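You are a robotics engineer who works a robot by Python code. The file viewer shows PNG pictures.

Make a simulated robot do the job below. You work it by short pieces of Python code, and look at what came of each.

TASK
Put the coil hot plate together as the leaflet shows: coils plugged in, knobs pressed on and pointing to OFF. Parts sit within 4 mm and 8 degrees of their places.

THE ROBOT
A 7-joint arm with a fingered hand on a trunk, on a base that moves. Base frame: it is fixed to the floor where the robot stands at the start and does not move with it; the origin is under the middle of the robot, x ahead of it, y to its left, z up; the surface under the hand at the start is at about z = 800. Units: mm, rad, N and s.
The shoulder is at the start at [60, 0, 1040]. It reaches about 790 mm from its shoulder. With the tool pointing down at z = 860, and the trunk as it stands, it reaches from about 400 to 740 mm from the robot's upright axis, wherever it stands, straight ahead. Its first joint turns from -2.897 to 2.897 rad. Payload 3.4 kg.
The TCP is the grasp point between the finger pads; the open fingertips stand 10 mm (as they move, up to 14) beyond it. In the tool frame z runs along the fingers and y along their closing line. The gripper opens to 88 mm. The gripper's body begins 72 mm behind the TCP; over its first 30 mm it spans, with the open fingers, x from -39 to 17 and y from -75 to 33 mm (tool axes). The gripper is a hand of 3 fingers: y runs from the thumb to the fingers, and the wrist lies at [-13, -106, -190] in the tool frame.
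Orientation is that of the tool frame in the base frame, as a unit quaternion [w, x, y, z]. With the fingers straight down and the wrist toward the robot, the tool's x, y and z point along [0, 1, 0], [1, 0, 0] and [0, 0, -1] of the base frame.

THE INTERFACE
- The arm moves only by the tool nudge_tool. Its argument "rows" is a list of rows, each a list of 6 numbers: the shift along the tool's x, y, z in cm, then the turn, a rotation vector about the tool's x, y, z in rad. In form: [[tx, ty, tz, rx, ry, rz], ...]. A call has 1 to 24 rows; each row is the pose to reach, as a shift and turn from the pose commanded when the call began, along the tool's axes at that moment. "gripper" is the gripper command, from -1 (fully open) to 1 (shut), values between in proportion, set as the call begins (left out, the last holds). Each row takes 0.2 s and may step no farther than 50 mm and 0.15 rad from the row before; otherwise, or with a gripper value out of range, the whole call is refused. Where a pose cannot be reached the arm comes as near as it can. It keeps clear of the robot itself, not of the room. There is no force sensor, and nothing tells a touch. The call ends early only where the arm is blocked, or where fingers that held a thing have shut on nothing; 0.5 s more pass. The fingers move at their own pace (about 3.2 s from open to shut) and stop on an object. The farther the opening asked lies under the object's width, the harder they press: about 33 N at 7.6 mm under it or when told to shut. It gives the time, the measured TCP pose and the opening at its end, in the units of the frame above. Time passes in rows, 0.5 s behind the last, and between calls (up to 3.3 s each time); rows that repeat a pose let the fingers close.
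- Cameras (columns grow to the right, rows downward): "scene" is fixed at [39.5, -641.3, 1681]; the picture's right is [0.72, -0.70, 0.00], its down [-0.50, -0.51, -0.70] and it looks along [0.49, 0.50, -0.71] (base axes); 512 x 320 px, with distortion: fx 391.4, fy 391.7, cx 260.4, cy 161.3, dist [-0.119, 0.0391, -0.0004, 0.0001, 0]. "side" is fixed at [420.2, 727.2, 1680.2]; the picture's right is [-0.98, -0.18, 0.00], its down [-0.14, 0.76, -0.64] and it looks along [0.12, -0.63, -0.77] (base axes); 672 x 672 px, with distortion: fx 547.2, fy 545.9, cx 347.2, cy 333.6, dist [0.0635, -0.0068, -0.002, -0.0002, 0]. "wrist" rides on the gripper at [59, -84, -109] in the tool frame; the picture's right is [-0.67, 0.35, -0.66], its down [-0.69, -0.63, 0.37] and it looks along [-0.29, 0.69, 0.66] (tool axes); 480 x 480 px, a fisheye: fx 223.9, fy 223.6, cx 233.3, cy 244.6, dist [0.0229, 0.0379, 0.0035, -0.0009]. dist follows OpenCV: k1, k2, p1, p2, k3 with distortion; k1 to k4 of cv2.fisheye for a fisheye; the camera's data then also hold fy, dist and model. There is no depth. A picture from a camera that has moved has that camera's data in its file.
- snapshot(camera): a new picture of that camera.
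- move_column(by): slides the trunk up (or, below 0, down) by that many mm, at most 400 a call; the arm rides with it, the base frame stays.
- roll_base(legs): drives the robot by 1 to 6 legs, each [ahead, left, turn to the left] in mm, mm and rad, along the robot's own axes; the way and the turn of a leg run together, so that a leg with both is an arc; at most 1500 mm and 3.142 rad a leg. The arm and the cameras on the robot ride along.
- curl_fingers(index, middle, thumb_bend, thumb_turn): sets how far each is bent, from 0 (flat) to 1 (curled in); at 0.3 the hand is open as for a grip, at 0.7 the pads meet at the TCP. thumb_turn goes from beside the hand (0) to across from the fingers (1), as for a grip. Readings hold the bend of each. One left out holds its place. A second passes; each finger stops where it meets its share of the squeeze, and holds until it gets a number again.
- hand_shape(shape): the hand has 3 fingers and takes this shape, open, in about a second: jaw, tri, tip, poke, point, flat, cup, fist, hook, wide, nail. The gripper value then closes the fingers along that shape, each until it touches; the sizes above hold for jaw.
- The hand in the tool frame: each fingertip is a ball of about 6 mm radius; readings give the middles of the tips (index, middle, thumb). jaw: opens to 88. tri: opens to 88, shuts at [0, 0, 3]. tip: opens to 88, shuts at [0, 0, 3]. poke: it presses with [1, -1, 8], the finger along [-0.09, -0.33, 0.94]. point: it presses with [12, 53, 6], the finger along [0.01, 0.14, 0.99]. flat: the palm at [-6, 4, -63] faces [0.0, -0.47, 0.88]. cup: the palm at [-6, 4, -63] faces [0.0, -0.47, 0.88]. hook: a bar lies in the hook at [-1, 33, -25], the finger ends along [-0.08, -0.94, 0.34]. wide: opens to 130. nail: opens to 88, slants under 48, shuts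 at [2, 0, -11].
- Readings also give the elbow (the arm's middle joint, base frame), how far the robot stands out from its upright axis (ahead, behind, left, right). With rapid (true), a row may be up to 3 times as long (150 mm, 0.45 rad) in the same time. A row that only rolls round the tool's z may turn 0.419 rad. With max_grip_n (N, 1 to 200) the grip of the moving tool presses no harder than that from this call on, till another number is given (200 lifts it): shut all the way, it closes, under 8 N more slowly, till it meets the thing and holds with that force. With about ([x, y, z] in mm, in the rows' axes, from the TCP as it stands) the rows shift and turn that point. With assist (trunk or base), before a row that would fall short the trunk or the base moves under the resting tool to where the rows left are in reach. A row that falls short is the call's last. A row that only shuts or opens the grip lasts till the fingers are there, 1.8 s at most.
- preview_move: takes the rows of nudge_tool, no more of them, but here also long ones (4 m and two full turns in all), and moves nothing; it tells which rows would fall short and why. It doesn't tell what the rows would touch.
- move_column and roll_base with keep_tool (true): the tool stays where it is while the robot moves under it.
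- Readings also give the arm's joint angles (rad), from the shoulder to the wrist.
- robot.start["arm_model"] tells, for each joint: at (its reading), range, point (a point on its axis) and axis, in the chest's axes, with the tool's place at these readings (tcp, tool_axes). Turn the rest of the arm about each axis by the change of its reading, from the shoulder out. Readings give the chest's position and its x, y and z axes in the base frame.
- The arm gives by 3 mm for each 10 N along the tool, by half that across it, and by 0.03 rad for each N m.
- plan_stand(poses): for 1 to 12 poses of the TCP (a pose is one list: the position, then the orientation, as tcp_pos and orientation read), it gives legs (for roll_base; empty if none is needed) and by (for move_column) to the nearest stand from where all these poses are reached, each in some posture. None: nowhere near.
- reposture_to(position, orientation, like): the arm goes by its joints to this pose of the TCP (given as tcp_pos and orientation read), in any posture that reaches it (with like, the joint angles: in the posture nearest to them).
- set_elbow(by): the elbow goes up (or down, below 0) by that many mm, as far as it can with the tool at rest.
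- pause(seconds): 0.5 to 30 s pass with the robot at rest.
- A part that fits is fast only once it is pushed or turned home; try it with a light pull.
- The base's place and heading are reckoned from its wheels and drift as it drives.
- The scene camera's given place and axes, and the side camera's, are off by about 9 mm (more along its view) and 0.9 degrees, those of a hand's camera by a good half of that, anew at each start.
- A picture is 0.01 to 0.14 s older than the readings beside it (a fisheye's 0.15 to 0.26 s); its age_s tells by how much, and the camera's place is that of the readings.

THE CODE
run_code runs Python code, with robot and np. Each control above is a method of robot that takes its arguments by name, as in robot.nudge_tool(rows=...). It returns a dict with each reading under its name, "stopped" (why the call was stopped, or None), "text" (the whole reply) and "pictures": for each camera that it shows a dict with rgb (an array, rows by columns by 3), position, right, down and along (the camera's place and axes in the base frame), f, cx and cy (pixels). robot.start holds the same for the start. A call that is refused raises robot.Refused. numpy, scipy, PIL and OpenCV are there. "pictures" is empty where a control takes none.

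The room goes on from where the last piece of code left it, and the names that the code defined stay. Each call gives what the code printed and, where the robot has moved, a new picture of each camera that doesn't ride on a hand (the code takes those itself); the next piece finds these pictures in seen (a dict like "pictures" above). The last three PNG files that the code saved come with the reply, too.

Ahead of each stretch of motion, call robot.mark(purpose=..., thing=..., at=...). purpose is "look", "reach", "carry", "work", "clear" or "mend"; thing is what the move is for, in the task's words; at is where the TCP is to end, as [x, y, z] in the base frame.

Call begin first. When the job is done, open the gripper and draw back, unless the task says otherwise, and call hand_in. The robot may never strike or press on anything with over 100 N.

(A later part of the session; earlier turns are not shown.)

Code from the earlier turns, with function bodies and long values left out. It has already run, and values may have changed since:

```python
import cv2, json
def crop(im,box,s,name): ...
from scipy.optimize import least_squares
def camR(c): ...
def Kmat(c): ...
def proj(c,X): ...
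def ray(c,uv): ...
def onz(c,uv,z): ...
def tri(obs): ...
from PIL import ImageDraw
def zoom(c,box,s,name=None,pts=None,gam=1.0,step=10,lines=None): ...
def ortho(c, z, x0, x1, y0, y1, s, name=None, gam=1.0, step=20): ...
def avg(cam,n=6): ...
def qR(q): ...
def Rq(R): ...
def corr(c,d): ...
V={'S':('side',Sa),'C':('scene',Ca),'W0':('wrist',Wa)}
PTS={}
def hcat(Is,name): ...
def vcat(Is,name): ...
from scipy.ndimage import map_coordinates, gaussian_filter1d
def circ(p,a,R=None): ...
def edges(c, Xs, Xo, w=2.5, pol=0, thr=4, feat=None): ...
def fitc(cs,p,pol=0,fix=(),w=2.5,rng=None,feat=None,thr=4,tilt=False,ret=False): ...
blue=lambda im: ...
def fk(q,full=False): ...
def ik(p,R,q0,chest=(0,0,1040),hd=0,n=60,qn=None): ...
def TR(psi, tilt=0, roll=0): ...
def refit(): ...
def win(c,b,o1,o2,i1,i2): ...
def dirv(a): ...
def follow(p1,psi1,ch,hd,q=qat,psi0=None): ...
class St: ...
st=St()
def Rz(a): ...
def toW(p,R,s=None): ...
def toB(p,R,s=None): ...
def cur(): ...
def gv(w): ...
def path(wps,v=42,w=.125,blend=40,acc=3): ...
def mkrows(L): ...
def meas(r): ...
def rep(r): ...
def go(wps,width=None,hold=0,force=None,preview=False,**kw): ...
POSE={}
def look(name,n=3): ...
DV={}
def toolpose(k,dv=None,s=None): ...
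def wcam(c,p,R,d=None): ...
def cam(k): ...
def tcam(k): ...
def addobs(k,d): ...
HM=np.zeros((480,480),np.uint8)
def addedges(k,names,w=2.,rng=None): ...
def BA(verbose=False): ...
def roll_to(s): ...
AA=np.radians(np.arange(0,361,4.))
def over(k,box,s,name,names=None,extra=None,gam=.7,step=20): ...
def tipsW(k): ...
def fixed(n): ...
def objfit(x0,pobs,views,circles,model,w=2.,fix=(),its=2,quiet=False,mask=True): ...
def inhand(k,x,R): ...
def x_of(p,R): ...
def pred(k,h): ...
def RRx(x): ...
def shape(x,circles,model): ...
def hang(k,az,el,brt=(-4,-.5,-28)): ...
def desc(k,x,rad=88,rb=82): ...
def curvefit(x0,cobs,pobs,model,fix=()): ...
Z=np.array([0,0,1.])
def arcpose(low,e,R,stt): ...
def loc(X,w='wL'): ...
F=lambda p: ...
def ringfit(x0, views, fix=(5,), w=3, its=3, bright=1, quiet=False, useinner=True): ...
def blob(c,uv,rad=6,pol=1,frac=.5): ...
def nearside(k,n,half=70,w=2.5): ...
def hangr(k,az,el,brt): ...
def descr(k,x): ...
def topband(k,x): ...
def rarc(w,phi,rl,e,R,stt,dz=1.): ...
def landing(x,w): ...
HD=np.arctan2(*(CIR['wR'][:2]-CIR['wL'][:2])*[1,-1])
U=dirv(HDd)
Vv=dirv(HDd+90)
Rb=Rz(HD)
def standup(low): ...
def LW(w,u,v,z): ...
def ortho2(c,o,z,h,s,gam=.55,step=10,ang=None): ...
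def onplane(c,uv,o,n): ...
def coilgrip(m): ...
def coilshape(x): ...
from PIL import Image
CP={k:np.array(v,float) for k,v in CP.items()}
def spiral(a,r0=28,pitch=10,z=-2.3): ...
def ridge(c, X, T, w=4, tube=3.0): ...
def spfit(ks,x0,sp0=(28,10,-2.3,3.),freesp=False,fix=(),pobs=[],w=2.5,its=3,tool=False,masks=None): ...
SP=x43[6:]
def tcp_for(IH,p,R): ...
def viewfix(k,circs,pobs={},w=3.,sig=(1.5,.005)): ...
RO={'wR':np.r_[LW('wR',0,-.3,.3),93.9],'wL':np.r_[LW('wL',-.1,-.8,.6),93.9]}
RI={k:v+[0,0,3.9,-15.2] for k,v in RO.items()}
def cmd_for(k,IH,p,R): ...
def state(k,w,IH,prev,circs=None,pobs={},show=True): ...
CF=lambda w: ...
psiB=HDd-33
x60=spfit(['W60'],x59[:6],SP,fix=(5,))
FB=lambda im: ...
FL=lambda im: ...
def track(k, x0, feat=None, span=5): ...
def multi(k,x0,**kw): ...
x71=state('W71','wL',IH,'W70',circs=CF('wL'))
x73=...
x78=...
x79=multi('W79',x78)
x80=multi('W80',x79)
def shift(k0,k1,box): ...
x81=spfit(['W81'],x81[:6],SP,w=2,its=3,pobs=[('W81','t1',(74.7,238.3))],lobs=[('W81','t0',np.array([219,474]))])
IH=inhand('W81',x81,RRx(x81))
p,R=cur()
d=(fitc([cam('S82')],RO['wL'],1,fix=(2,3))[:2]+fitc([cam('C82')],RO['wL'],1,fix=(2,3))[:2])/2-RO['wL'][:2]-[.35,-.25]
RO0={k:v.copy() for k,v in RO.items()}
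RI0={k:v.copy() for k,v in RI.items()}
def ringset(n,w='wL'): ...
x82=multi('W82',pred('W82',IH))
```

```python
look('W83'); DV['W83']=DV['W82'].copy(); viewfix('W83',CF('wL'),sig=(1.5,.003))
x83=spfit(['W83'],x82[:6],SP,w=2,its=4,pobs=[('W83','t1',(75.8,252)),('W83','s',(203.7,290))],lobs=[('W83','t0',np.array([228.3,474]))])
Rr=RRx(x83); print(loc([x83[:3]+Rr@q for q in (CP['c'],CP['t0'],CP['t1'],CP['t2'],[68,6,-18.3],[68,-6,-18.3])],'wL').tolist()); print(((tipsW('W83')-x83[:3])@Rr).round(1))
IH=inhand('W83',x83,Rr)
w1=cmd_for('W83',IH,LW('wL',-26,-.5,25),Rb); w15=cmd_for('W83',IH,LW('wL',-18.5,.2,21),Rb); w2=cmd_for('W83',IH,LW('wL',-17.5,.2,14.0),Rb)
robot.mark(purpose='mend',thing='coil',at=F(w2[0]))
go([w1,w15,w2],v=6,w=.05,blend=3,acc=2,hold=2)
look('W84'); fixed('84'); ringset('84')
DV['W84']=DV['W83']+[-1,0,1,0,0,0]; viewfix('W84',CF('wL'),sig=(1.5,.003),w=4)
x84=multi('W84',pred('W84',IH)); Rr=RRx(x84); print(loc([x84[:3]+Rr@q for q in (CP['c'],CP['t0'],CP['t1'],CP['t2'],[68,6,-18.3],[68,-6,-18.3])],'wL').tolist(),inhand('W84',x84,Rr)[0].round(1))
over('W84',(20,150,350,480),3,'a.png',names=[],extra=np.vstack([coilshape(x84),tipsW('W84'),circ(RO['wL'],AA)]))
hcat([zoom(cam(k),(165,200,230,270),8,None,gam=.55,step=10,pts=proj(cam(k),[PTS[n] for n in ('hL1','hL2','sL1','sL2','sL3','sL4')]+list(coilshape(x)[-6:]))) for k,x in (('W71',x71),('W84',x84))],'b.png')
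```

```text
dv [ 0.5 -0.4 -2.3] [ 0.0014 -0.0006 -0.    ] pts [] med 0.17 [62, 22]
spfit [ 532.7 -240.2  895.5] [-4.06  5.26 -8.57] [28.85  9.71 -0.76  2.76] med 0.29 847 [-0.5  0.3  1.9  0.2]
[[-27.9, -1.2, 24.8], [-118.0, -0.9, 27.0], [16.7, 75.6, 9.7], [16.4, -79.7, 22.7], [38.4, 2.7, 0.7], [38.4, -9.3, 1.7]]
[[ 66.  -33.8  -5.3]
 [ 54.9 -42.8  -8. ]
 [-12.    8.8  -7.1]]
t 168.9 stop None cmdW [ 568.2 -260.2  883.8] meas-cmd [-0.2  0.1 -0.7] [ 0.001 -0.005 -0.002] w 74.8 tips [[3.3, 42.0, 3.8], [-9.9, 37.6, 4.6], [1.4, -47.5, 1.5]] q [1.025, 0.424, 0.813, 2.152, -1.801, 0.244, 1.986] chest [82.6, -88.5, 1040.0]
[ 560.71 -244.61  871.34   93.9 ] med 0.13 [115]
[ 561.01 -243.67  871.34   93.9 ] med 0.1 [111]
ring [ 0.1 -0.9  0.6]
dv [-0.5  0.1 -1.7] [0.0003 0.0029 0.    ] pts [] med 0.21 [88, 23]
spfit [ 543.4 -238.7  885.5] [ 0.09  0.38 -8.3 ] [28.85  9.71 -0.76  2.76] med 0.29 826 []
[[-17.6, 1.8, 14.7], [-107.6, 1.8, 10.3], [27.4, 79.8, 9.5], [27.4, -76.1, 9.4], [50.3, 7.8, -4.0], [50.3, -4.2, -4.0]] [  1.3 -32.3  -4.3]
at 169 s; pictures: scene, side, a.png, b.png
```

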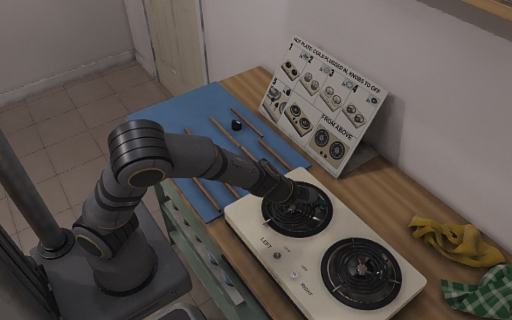

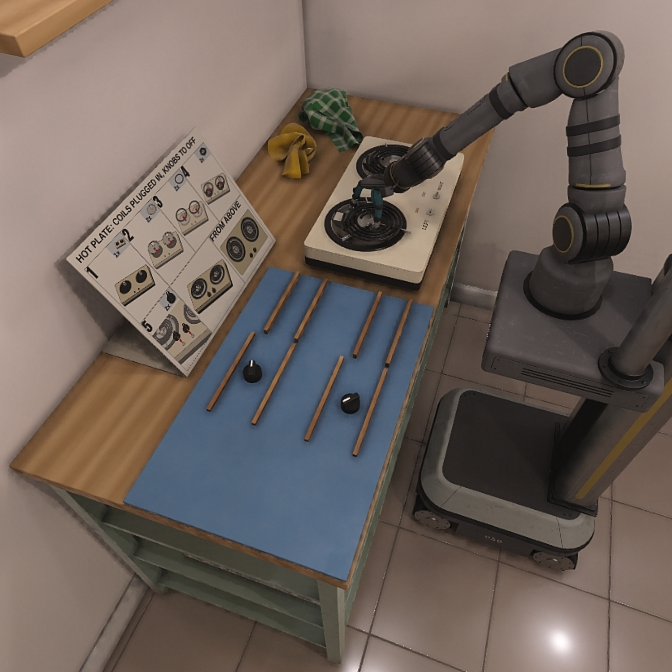

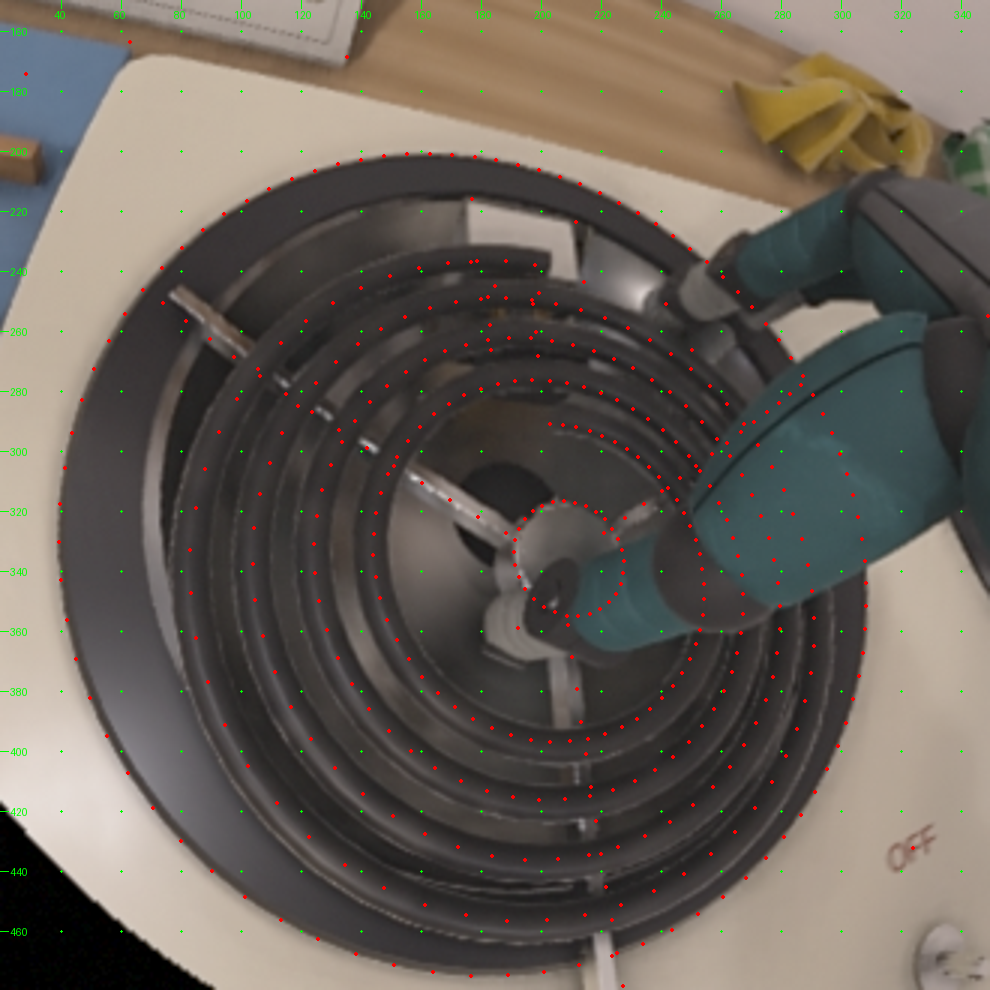

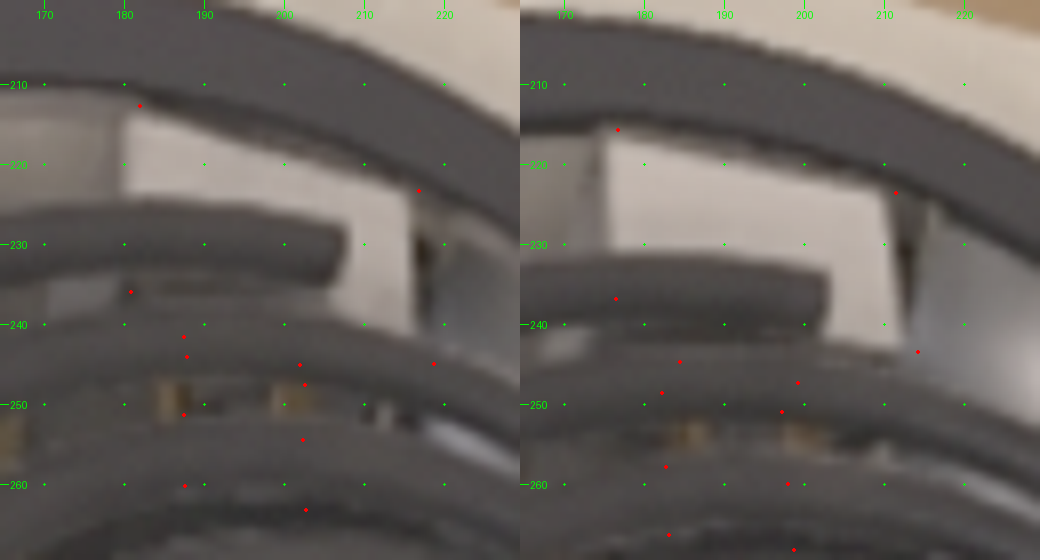

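```python
look('W85'); DV['W85']=DV['W84'].copy(); viewfix('W85',CF('wL'),sig=(1.5,.003))
def armyaw(k,x):
    # yaw from the angular place of the bright arms t0,t1 between r=72 and 88
    c=cam(k); im=c['rgb'].astype(float).mean(2); R=RRx(x); out=[]
    da=np.radians(np.arange(-7,7.01,.1)); rr=np.arange(60,92,.25); I=[]
    for an in (180,60):
        A=np.radians(an)+da; X=np.stack([rr[:,None]*np.cos(A),rr[:,None]*np.sin(A),np.full((len(rr),len(A)),-5.)],-1)
        uv=proj(c,x[:3]+X@R.T).astype(np.float32); J=cv2.remap(c['rgb'],uv[...,0],uv[...,1],cv2.INTER_CUBIC); J=(255*(J/255.)**.6).astype(np.uint8)
        J[::6,70]=(255,0,0); J[::12,::10]=(0,255,0); I.append(J)
    return Image.fromarray(np.hstack(I)).resize((282*2,128*2),Image.BICUBIC)
ims=[]
for k,x in (('W60',x60),('W73',x73),('W78',x78),('W79',x79),('W80',x80),('W85',x84)):
    y=x.copy(); y[5]=HD; ims.append(armyaw(k,y))
I=Image.new('RGB',(564*2,256*3))
for i,m in enumerate(ims): I.paste(m,(564*(i//3),256*(i%3)))
I.save('a.png')
```

```text
dv [-0.5  0.1 -1.8] [0.0002 0.0029 0.    ] pts [] med 0.2 [88, 24]
at 169 s; pictures: a.png
```

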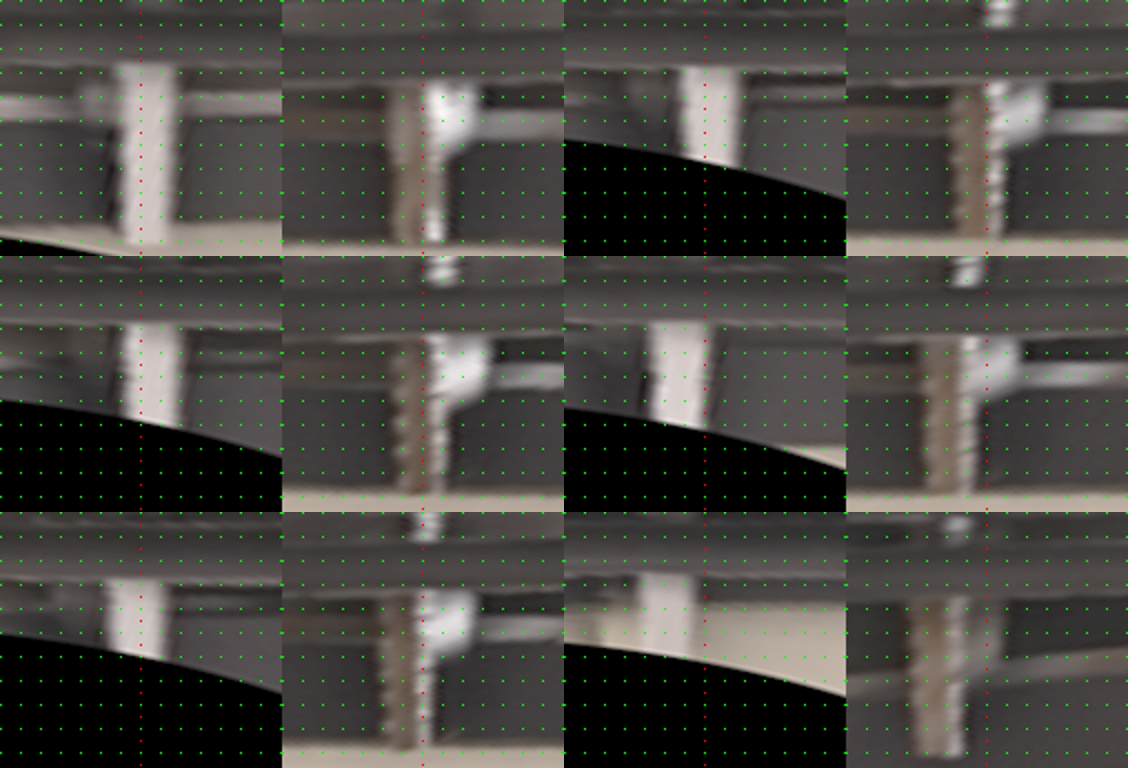

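```python
x85=x84.copy(); x85[5]=HD-np.radians(2.2); IH=inhand('W85',x85,RRx(x85))
p,R0=cur(); Rr=Rz(np.radians(2.1)); hubc=p+R0@IH[0]
pIn=hubc+Rr@(p-hubc)-1.5*Vv; R=Rr@R0
robot.mark(purpose='work',thing='coil',at=F(pIn+27*U))
go([(pIn+1.5*U,R),(pIn+11*U,R)],v=3,w=.03,acc=1,blend=0,hold=1)
def st2(n,dv,IH):
    k='W'+n; look(k); fixed(n); ringset(n); DV[k]=np.array(dv,float); viewfix(k,CF('wL'),sig=(1.5,.003),w=4)
    x=multi(k,pred(k,IH)); print('HUB',loc(x[:3],'wL'),'inhand',inhand(k,x,RRx(x))[0].round(1))
    over(k,(20,150,350,480),3,'a.png',names=[],extra=np.vstack([coilshape(x),tipsW(k),circ(RO['wL'],AA)])); y=x.copy(); y[5]=HD; armyaw(k,y).save('b.png'); return x
x86=st2('86',DV['W85']+[-2,0,0,0,0,0],IH)
if loc(x86[:3],'wL')[0]>-10.5:
    IH=inhand('W86',x86,RRx(x86))
    go([(pIn+27*U,R)],v=3.5,acc=1,hold=3)
    x87=st2('87',DV['W86']+[-4,.5,0,0,0,0],(IH[0]+[-1,-1.5,0],IH[1]))
```

```text
t 170.5 stop None cmdW [ 579.7 -262.4  883.8] meas-cmd [-0.  -0.7 -1. ] [ 0.006 -0.005 -0.001] w 74.3 tips [[3.9, 41.1, 4.8], [-9.3, 36.6, 4.0], [-2.4, -47.0, 1.8]] q [0.993, 0.456, 0.78, 2.1, -1.719, 0.218, 1.861] chest [82.1, -88.6, 1040.0]
[ 560.81 -244.71  871.34   93.9 ] med 0.19 [114]
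[ 561.2  -243.7   871.34   93.9 ] med 0.11 [103]
ring [ 0.3 -0.9  0.6]
dv [-2.4 -0.3 -2.1] [-0.0011  0.0007  0.0001] pts [] med 0.29 [76, 31]
spfit [ 549.9 -243.9  885.4] [-0.11  0.05 -8.4 ] [28.85  9.71 -0.76  2.76] med 0.28 807 []
HUB [-10.3  -2.4  14.7] inhand [ -1.4 -32.7  -5.4]
t 172.2 stop None cmdW [ 595.5 -264.7  883.8] meas-cmd [-2.4 -0.1 -1.4] [ 0.001 -0.006 -0.003] w 73.1 tips [[4.1, 38.8, 4.9], [-9.8, 33.9, 4.0], [-0.4, -49.6, 1.6]] q [0.953, 0.501, 0.766, 2.042, -1.653, 0.246, 1.787] chest [80.0, -88.5, 1039.2]
[ 560.75 -244.67  871.34   93.9 ] med 0.11 [114]
[ 560.93 -243.77  871.34   93.9 ] med 0.1 [86]
ring [ 0.1 -1.   0.6]
dv [-6.3  0.6 -1.8] [-0.0012 -0.0039  0.    ] pts [] med 0.3 [64, 27]
spfit [ 560.3 -242.6  885.4] [ 0.06  0.17 -8.4 ] [28.85  9.71 -0.76  2.76] med 0.3 816 []
HUB [-0.2  0.4 14.7] inhand [ -0.8 -35.3  -5.2]
at 172 s; pictures: scene, side, a.png, b.png
```

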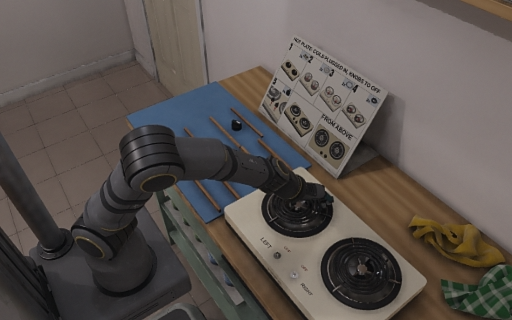

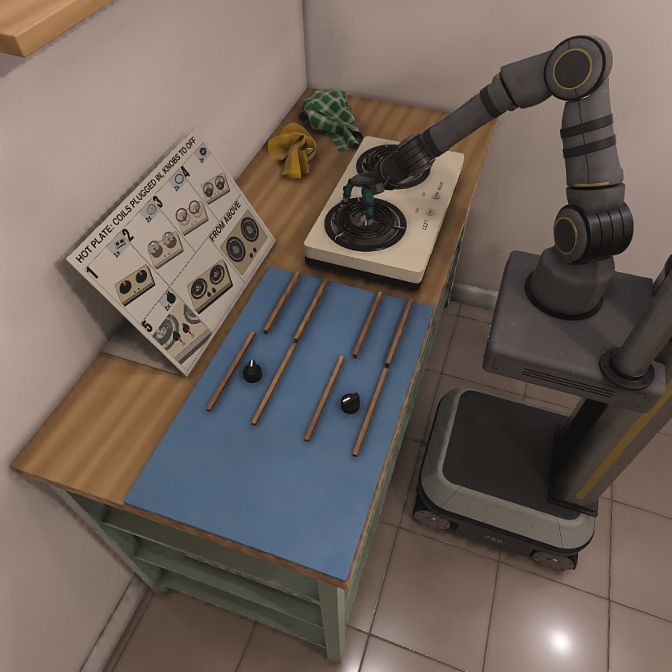

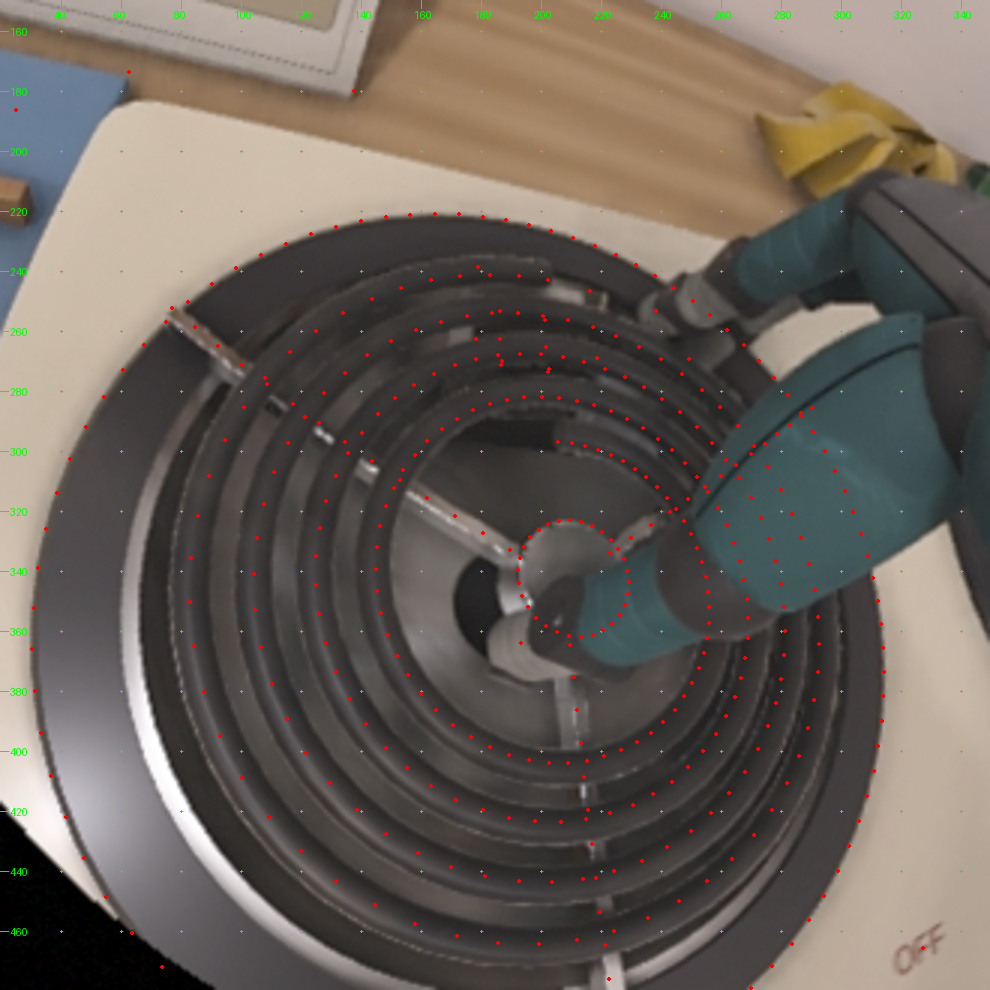

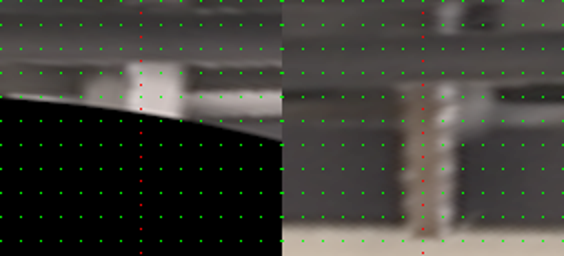

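```python
robot.mark(purpose='work',thing='coil',at=F(pIn+18.5*U+3*Z))
go([(pIn+18.5*U+3*Z,R)],v=3,acc=1,hold=2)
x88=st2('88',DV['W87']+[6,-.8,-1.5,0,0,0],IH)
```

```text
t 173.5 stop None cmdW [ 587.1 -263.5  886.8] meas-cmd [-0.3  0.1 -2.1] [ 0.004 -0.006 -0.001] w 73.9 tips [[3.5, 39.7, 4.6], [-10.6, 35.6, 4.0], [0.8, -48.6, 1.5]] q [0.967, 0.475, 0.77, 2.065, -1.672, 0.23, 1.813] chest [83.5, -88.2, 1040.3]
[ 560.78 -244.73  871.34   93.9 ] med 0.19 [113]
[ 560.95 -243.75  871.34   93.9 ] med 0.1 [87]
ring [ 0.2 -1.   0.6]
dv [ 0.1  0.3 -4.2] [-0.0018 -0.0037 -0.0001] pts [] med 0.29 [67, 28]
spfit [ 560.4 -242.4  885.5] [-0.03  0.14 -8.41] [28.85  9.71 -0.76  2.76] med 0.3 811 []
HUB [-0.1  0.6 14.7] inhand [  0.4 -33.8  -4.2]
at 174 s; pictures: scene, side, a.png, b.png
```

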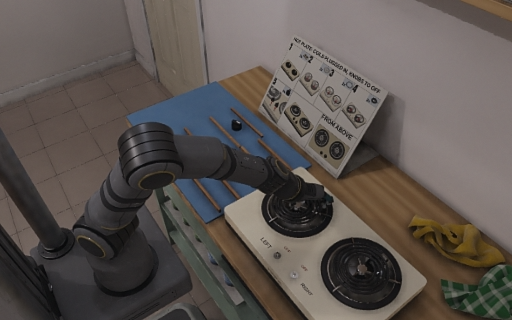

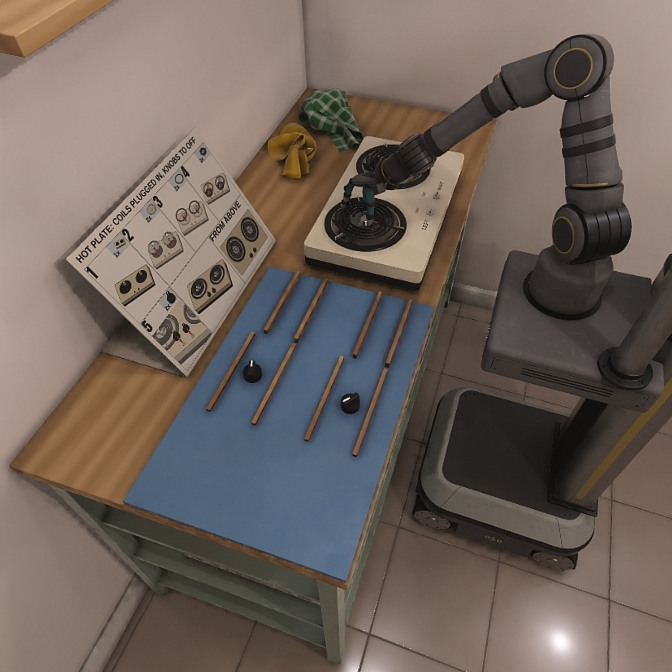

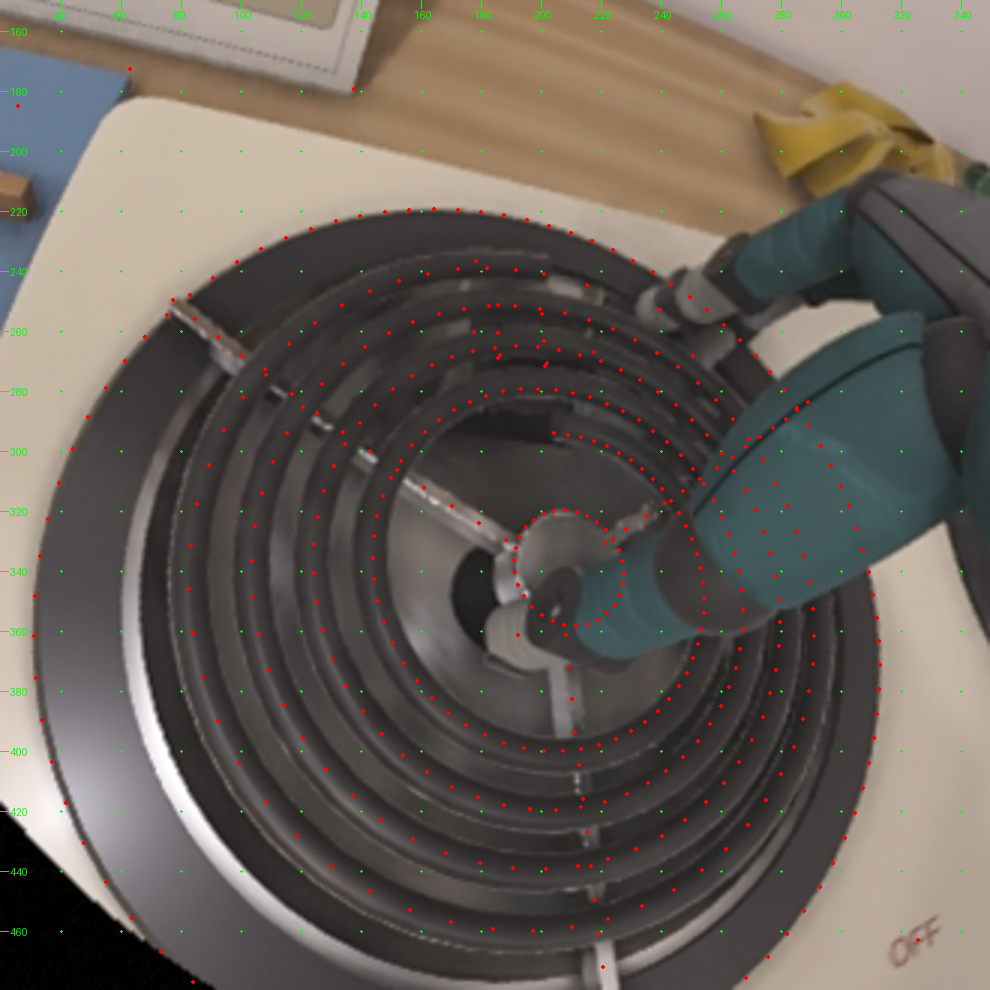

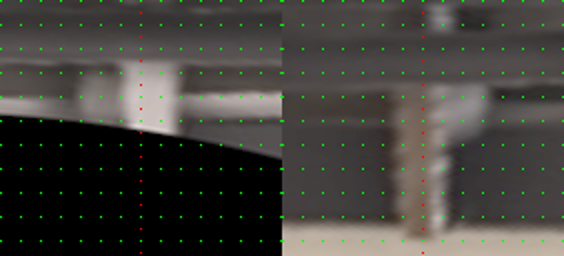

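```python
p,R=cur(); yy=dirv(psiB)
robot.mark(purpose='clear',thing='coil',at=F(p-4*yy+26*Z))
L=[toB(p+a*yy+b*Z,R) for a,b in((.3,-1),(0,-1.5),(-1.5,-1),(-3,1.5),(-3.7,5),(-3.7,10),(-3.7,18),(-3.7,26))]
r=robot.nudge_tool(rows=mkrows(L),gripper=gv(84)); st.p,st.R=L[-1]; rep(r)
look('W89'); fixed('89'); ringset('89'); DV['W89']=np.array([0,0,-2,0,0,0.]); viewfix('W89',CF('wL'),w=4)
x89=multi('W89',x88); print(loc(x89[:3],'wL'))
over('W89',(20,150,400,480),2.6,'a.png',names=[],extra=np.vstack([coilshape(x89),tipsW('W89'),circ(RO['wL'],AA)])); y=x89.copy(); y[5]=HD; armyaw('W89',y).save('b.png')
```

```text
t 175.8 stop None cmdW [ 584.3 -261.1  912.8] meas-cmd [-1.7 -0.4 -2.3] [-0.001 -0.007  0.001] w 80.0 tips [[4.9, 46.4, 4.1], [-9.6, 47.4, 3.6], [0.3, -49.6, 1.8]] q [1.054, 0.403, 0.866, 2.073, -1.347, 0.236, 1.51] chest [83.6, -89.1, 1039.7]
[ 560.79 -244.82  871.34   93.9 ] med 0.19 [118]
[ 560.86 -243.8   871.34   93.9 ] med 0.1 [91]
ring [ 0.1 -1.   0.6]
dv [-1.   0.1 -3.7] [-0.0025 -0.0011  0.0001] pts [] med 0.19 [78, 34]
spfit [ 560.6 -242.7  885.6] [-0.1   0.22 -8.41] [28.85  9.71 -0.76  2.76] med 0.29 790 []
[ 0.1  0.3 14.9]
at 176 s; pictures: scene, side, a.png, b.png
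```

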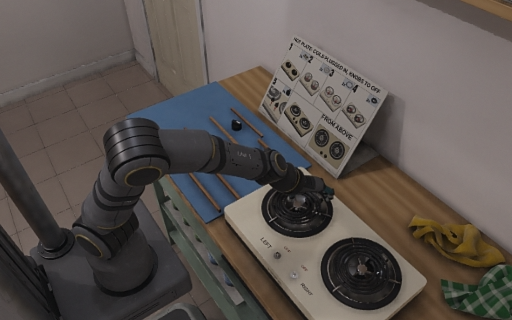

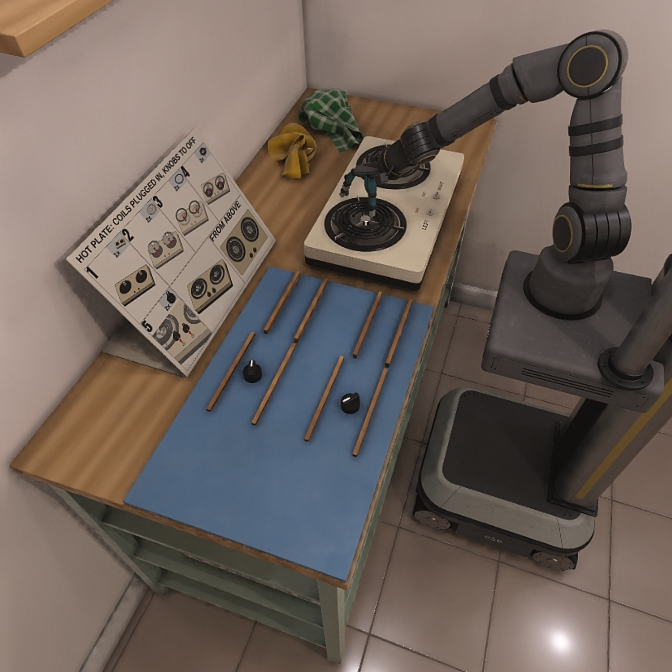

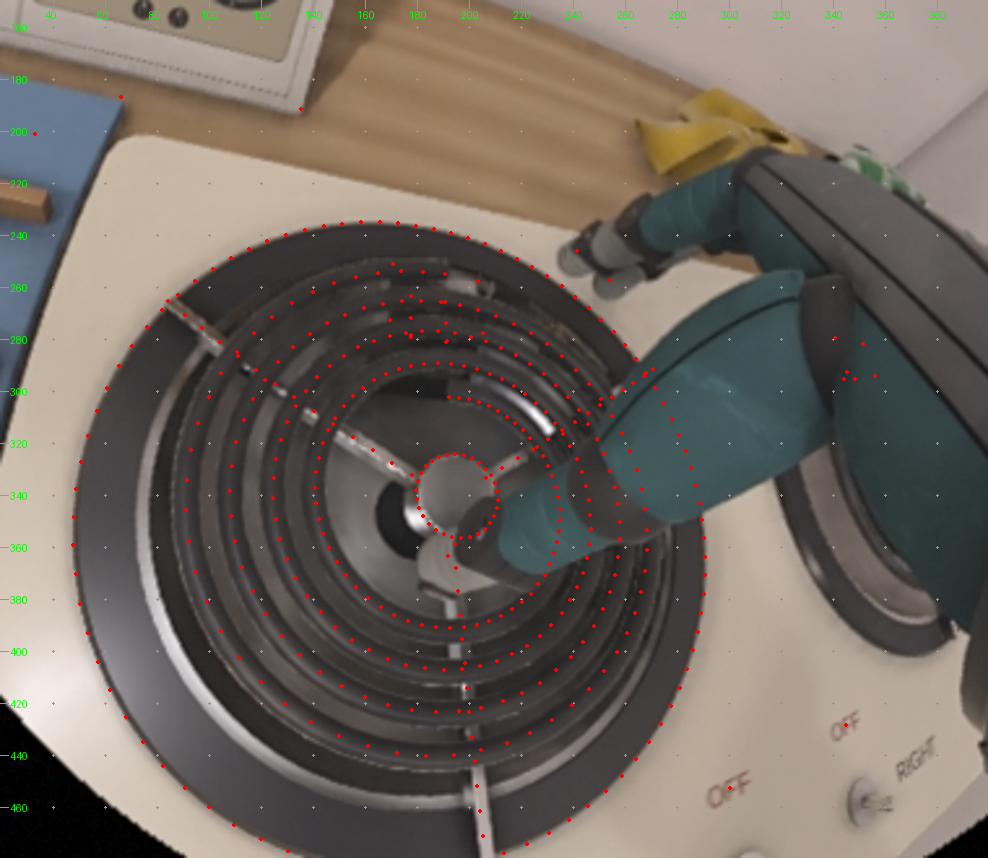

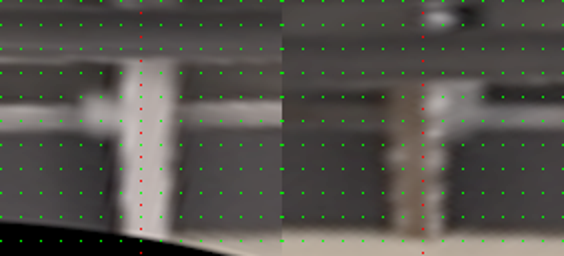

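```python
shL=np.r_[(PTS['offL']-31*U)[:2],870.7]; shR=np.r_[(PTS['offR']-31*U)[:2],870.7]
def views_of(X,maxd=330):
    o=[]
    for k in V:
        if V[k][0]!='wrist' or k not in POSE: continue
        c=cam(k); d=X-c['position']
        if d@c['along']<=0: continue
        uv=proj(c,X)
        if 8<uv[0]<472 and 8<uv[1]<472 and np.hypot(*(uv-[233,244]))<265 and np.linalg.norm(d)<maxd and HM[int(uv[1]),int(uv[0])]==0: o.append((k,int(np.linalg.norm(d)),uv.round().astype(int).tolist(),k in DV))
    return o
print(views_of(shL)); print(views_of(shR))
def sheet(ks,X,half,s,name,pts=None,cols=3,gam=.9,step=5):
    ims=[]
    for k in ks:
        c=cam(k); u,v=proj(c,X).round().astype(int); I=zoom(c,(u-half,v-half,u+half,v+half),s,None,pts=None if pts is None else proj(c,pts),gam=gam,step=step); ImageDraw.Draw(I).text((I.width-40,I.height-14),k,fill=(255,255,0)); ims.append(I)
    w=ims[0].width; S=Image.new('RGB',(w*cols,w*((len(ims)-1)//cols+1)))
    for i,m in enumerate(ims): S.paste(m,(w*(i%cols),w*(i//cols)))
    S.save(name)
sheet(['W68','W69','W76','W83','W85','W12'],shL+8*Z,18,11,'a.png',pts=[shL,shL+16*Z])
sheet(['W68','W83','W89','W30','W20','W12'],shR+8*Z,18,11,'b.png',pts=[shR,shR+16*Z])
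```

```text
[('W8', 307, [193, 382], True), ('W37', 165, [170, 411], True), ('W38', 145, [191, 414], True), ('W39', 139, [184, 402], True), ('W40', 190, [277, 399], True), ('W41', 192, [279, 392], False), ('W67', 234, [276, 452], True), ('W68', 234, [276, 451], True), ('W69', 217, [311, 467], True), ('W75', 218, [314, 472], True), ('W76', 218, [314, 472], True), ('W82', 218, [301, 454], True), ('W83', 218, [301, 454], True), ('W84', 209, [331, 471], True), ('W85', 209, [331, 471], True)]
[('W20', 285, [54, 348], True), ('W30', 191, [104, 399], True), ('W31', 127, [131, 381], True), ('W32', 124, [117, 362], True), ('W37', 202, [224, 462], True), ('W38', 186, [247, 467], True), ('W39', 177, [237, 469], True), ('W40', 242, [315, 418], True), ('W41', 244, [316, 412], False), ('W67', 282, [313, 428], True), ('W68', 282, [313, 428], True), ('W69', 264, [350, 437], True), ('W70', 266, [353, 444], True), ('W71', 266, [353, 444], True), ('W72', 267, [354, 447], True), ('W73', 271, [355, 455], True), ('W74', 269, [354, 449], True), ('W75', 265, [353, 441], True), ('W76', 265, [353, 441], True), ('W77', 268, [353, 444], True), ('W78', 273, [356, 453], True), ('W79', 271, [355, 452], True), ('W80', 270, [355, 447], True), ('W81', 271, [353, 447], True), ('W82', 265, [341, 427], True), ('W83', 265, [341, 427], True), ('W84', 256, [372, 437], True), ('W85', 256, [372, 437], True), ('W86', 256, [373, 455], True), ('W88', 261, [375, 465], True), ('W89', 275, [350, 458], True)]
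at 176 s; pictures: a.png, b.png
```

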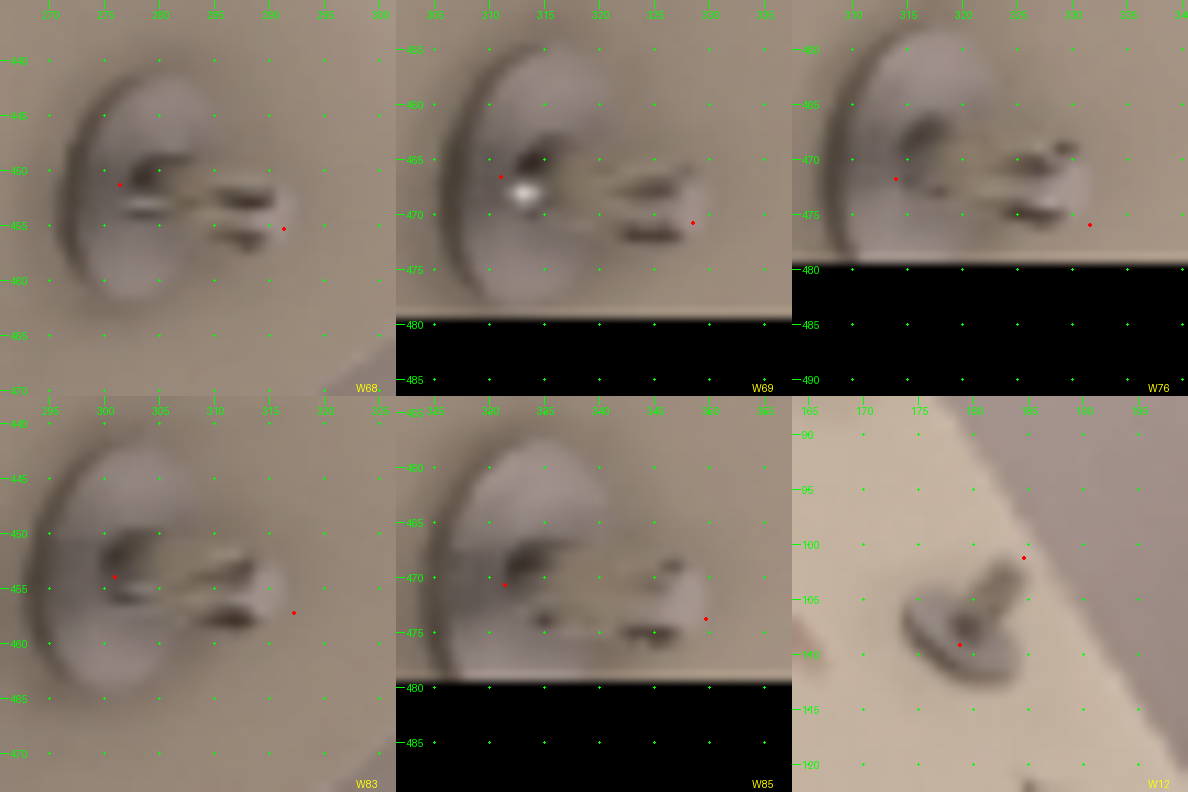

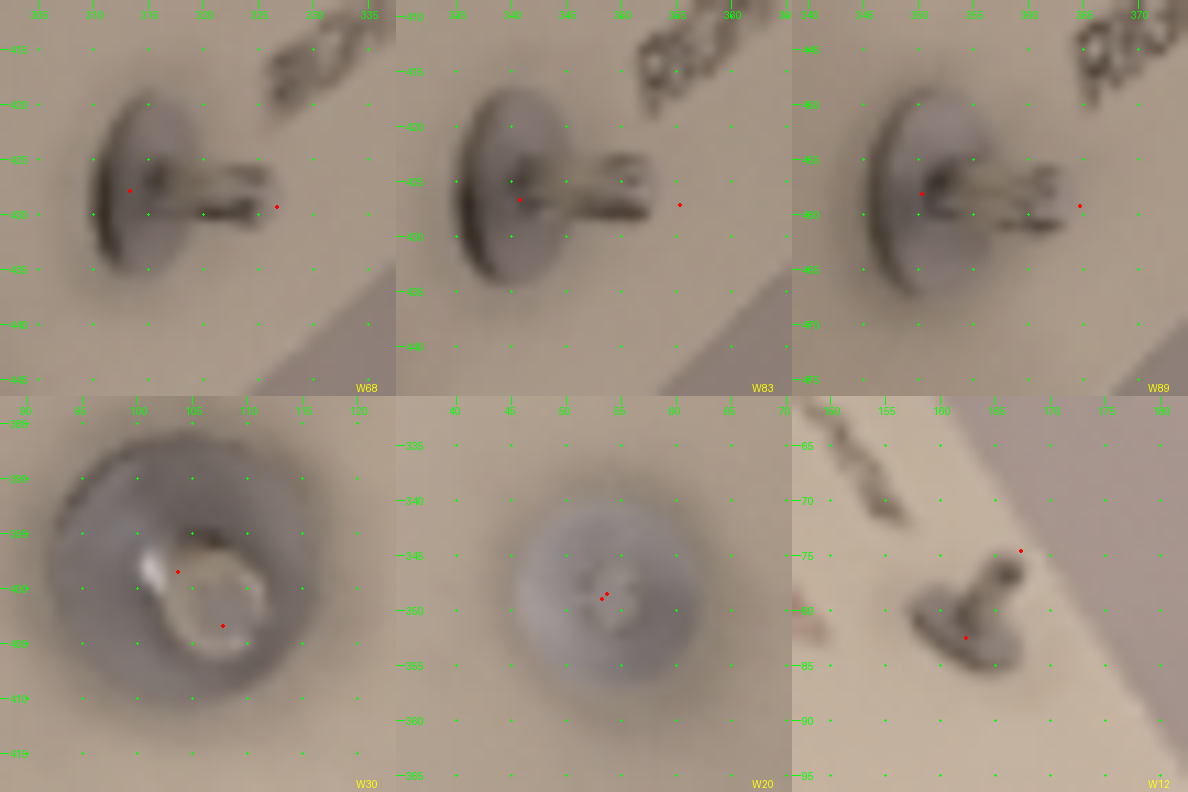

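```python
ims=[]
sheet(['W37','W38','W39','W40','W8','W30'],shL+6*Z,22,9,'a.png',pts=[shL,shL+14*Z])
kA0=np.array([519,198.,830]); kB0=np.array([708,171.,830])
print(views_of(kA0,260)); print(views_of(kB0,260))
sheet(['W24','W25','W26','W27','W28','W33'],kA0,40,5,'b.png',gam=.5,step=10)
sheet(['W24','W33','W34','W35','W19','W15'],kB0,40,5,'c.png',gam=.5,step=10)
```

```text
[('W16', 219, [185, 108], True), ('W17', 221, [184, 109], False), ('W18', 252, [162, 142], False), ('W33', 139, [136, 454], False)]
[('W13', 247, [19, 198], True)]
at 176 s; pictures: a.png, b.png, c.png
```

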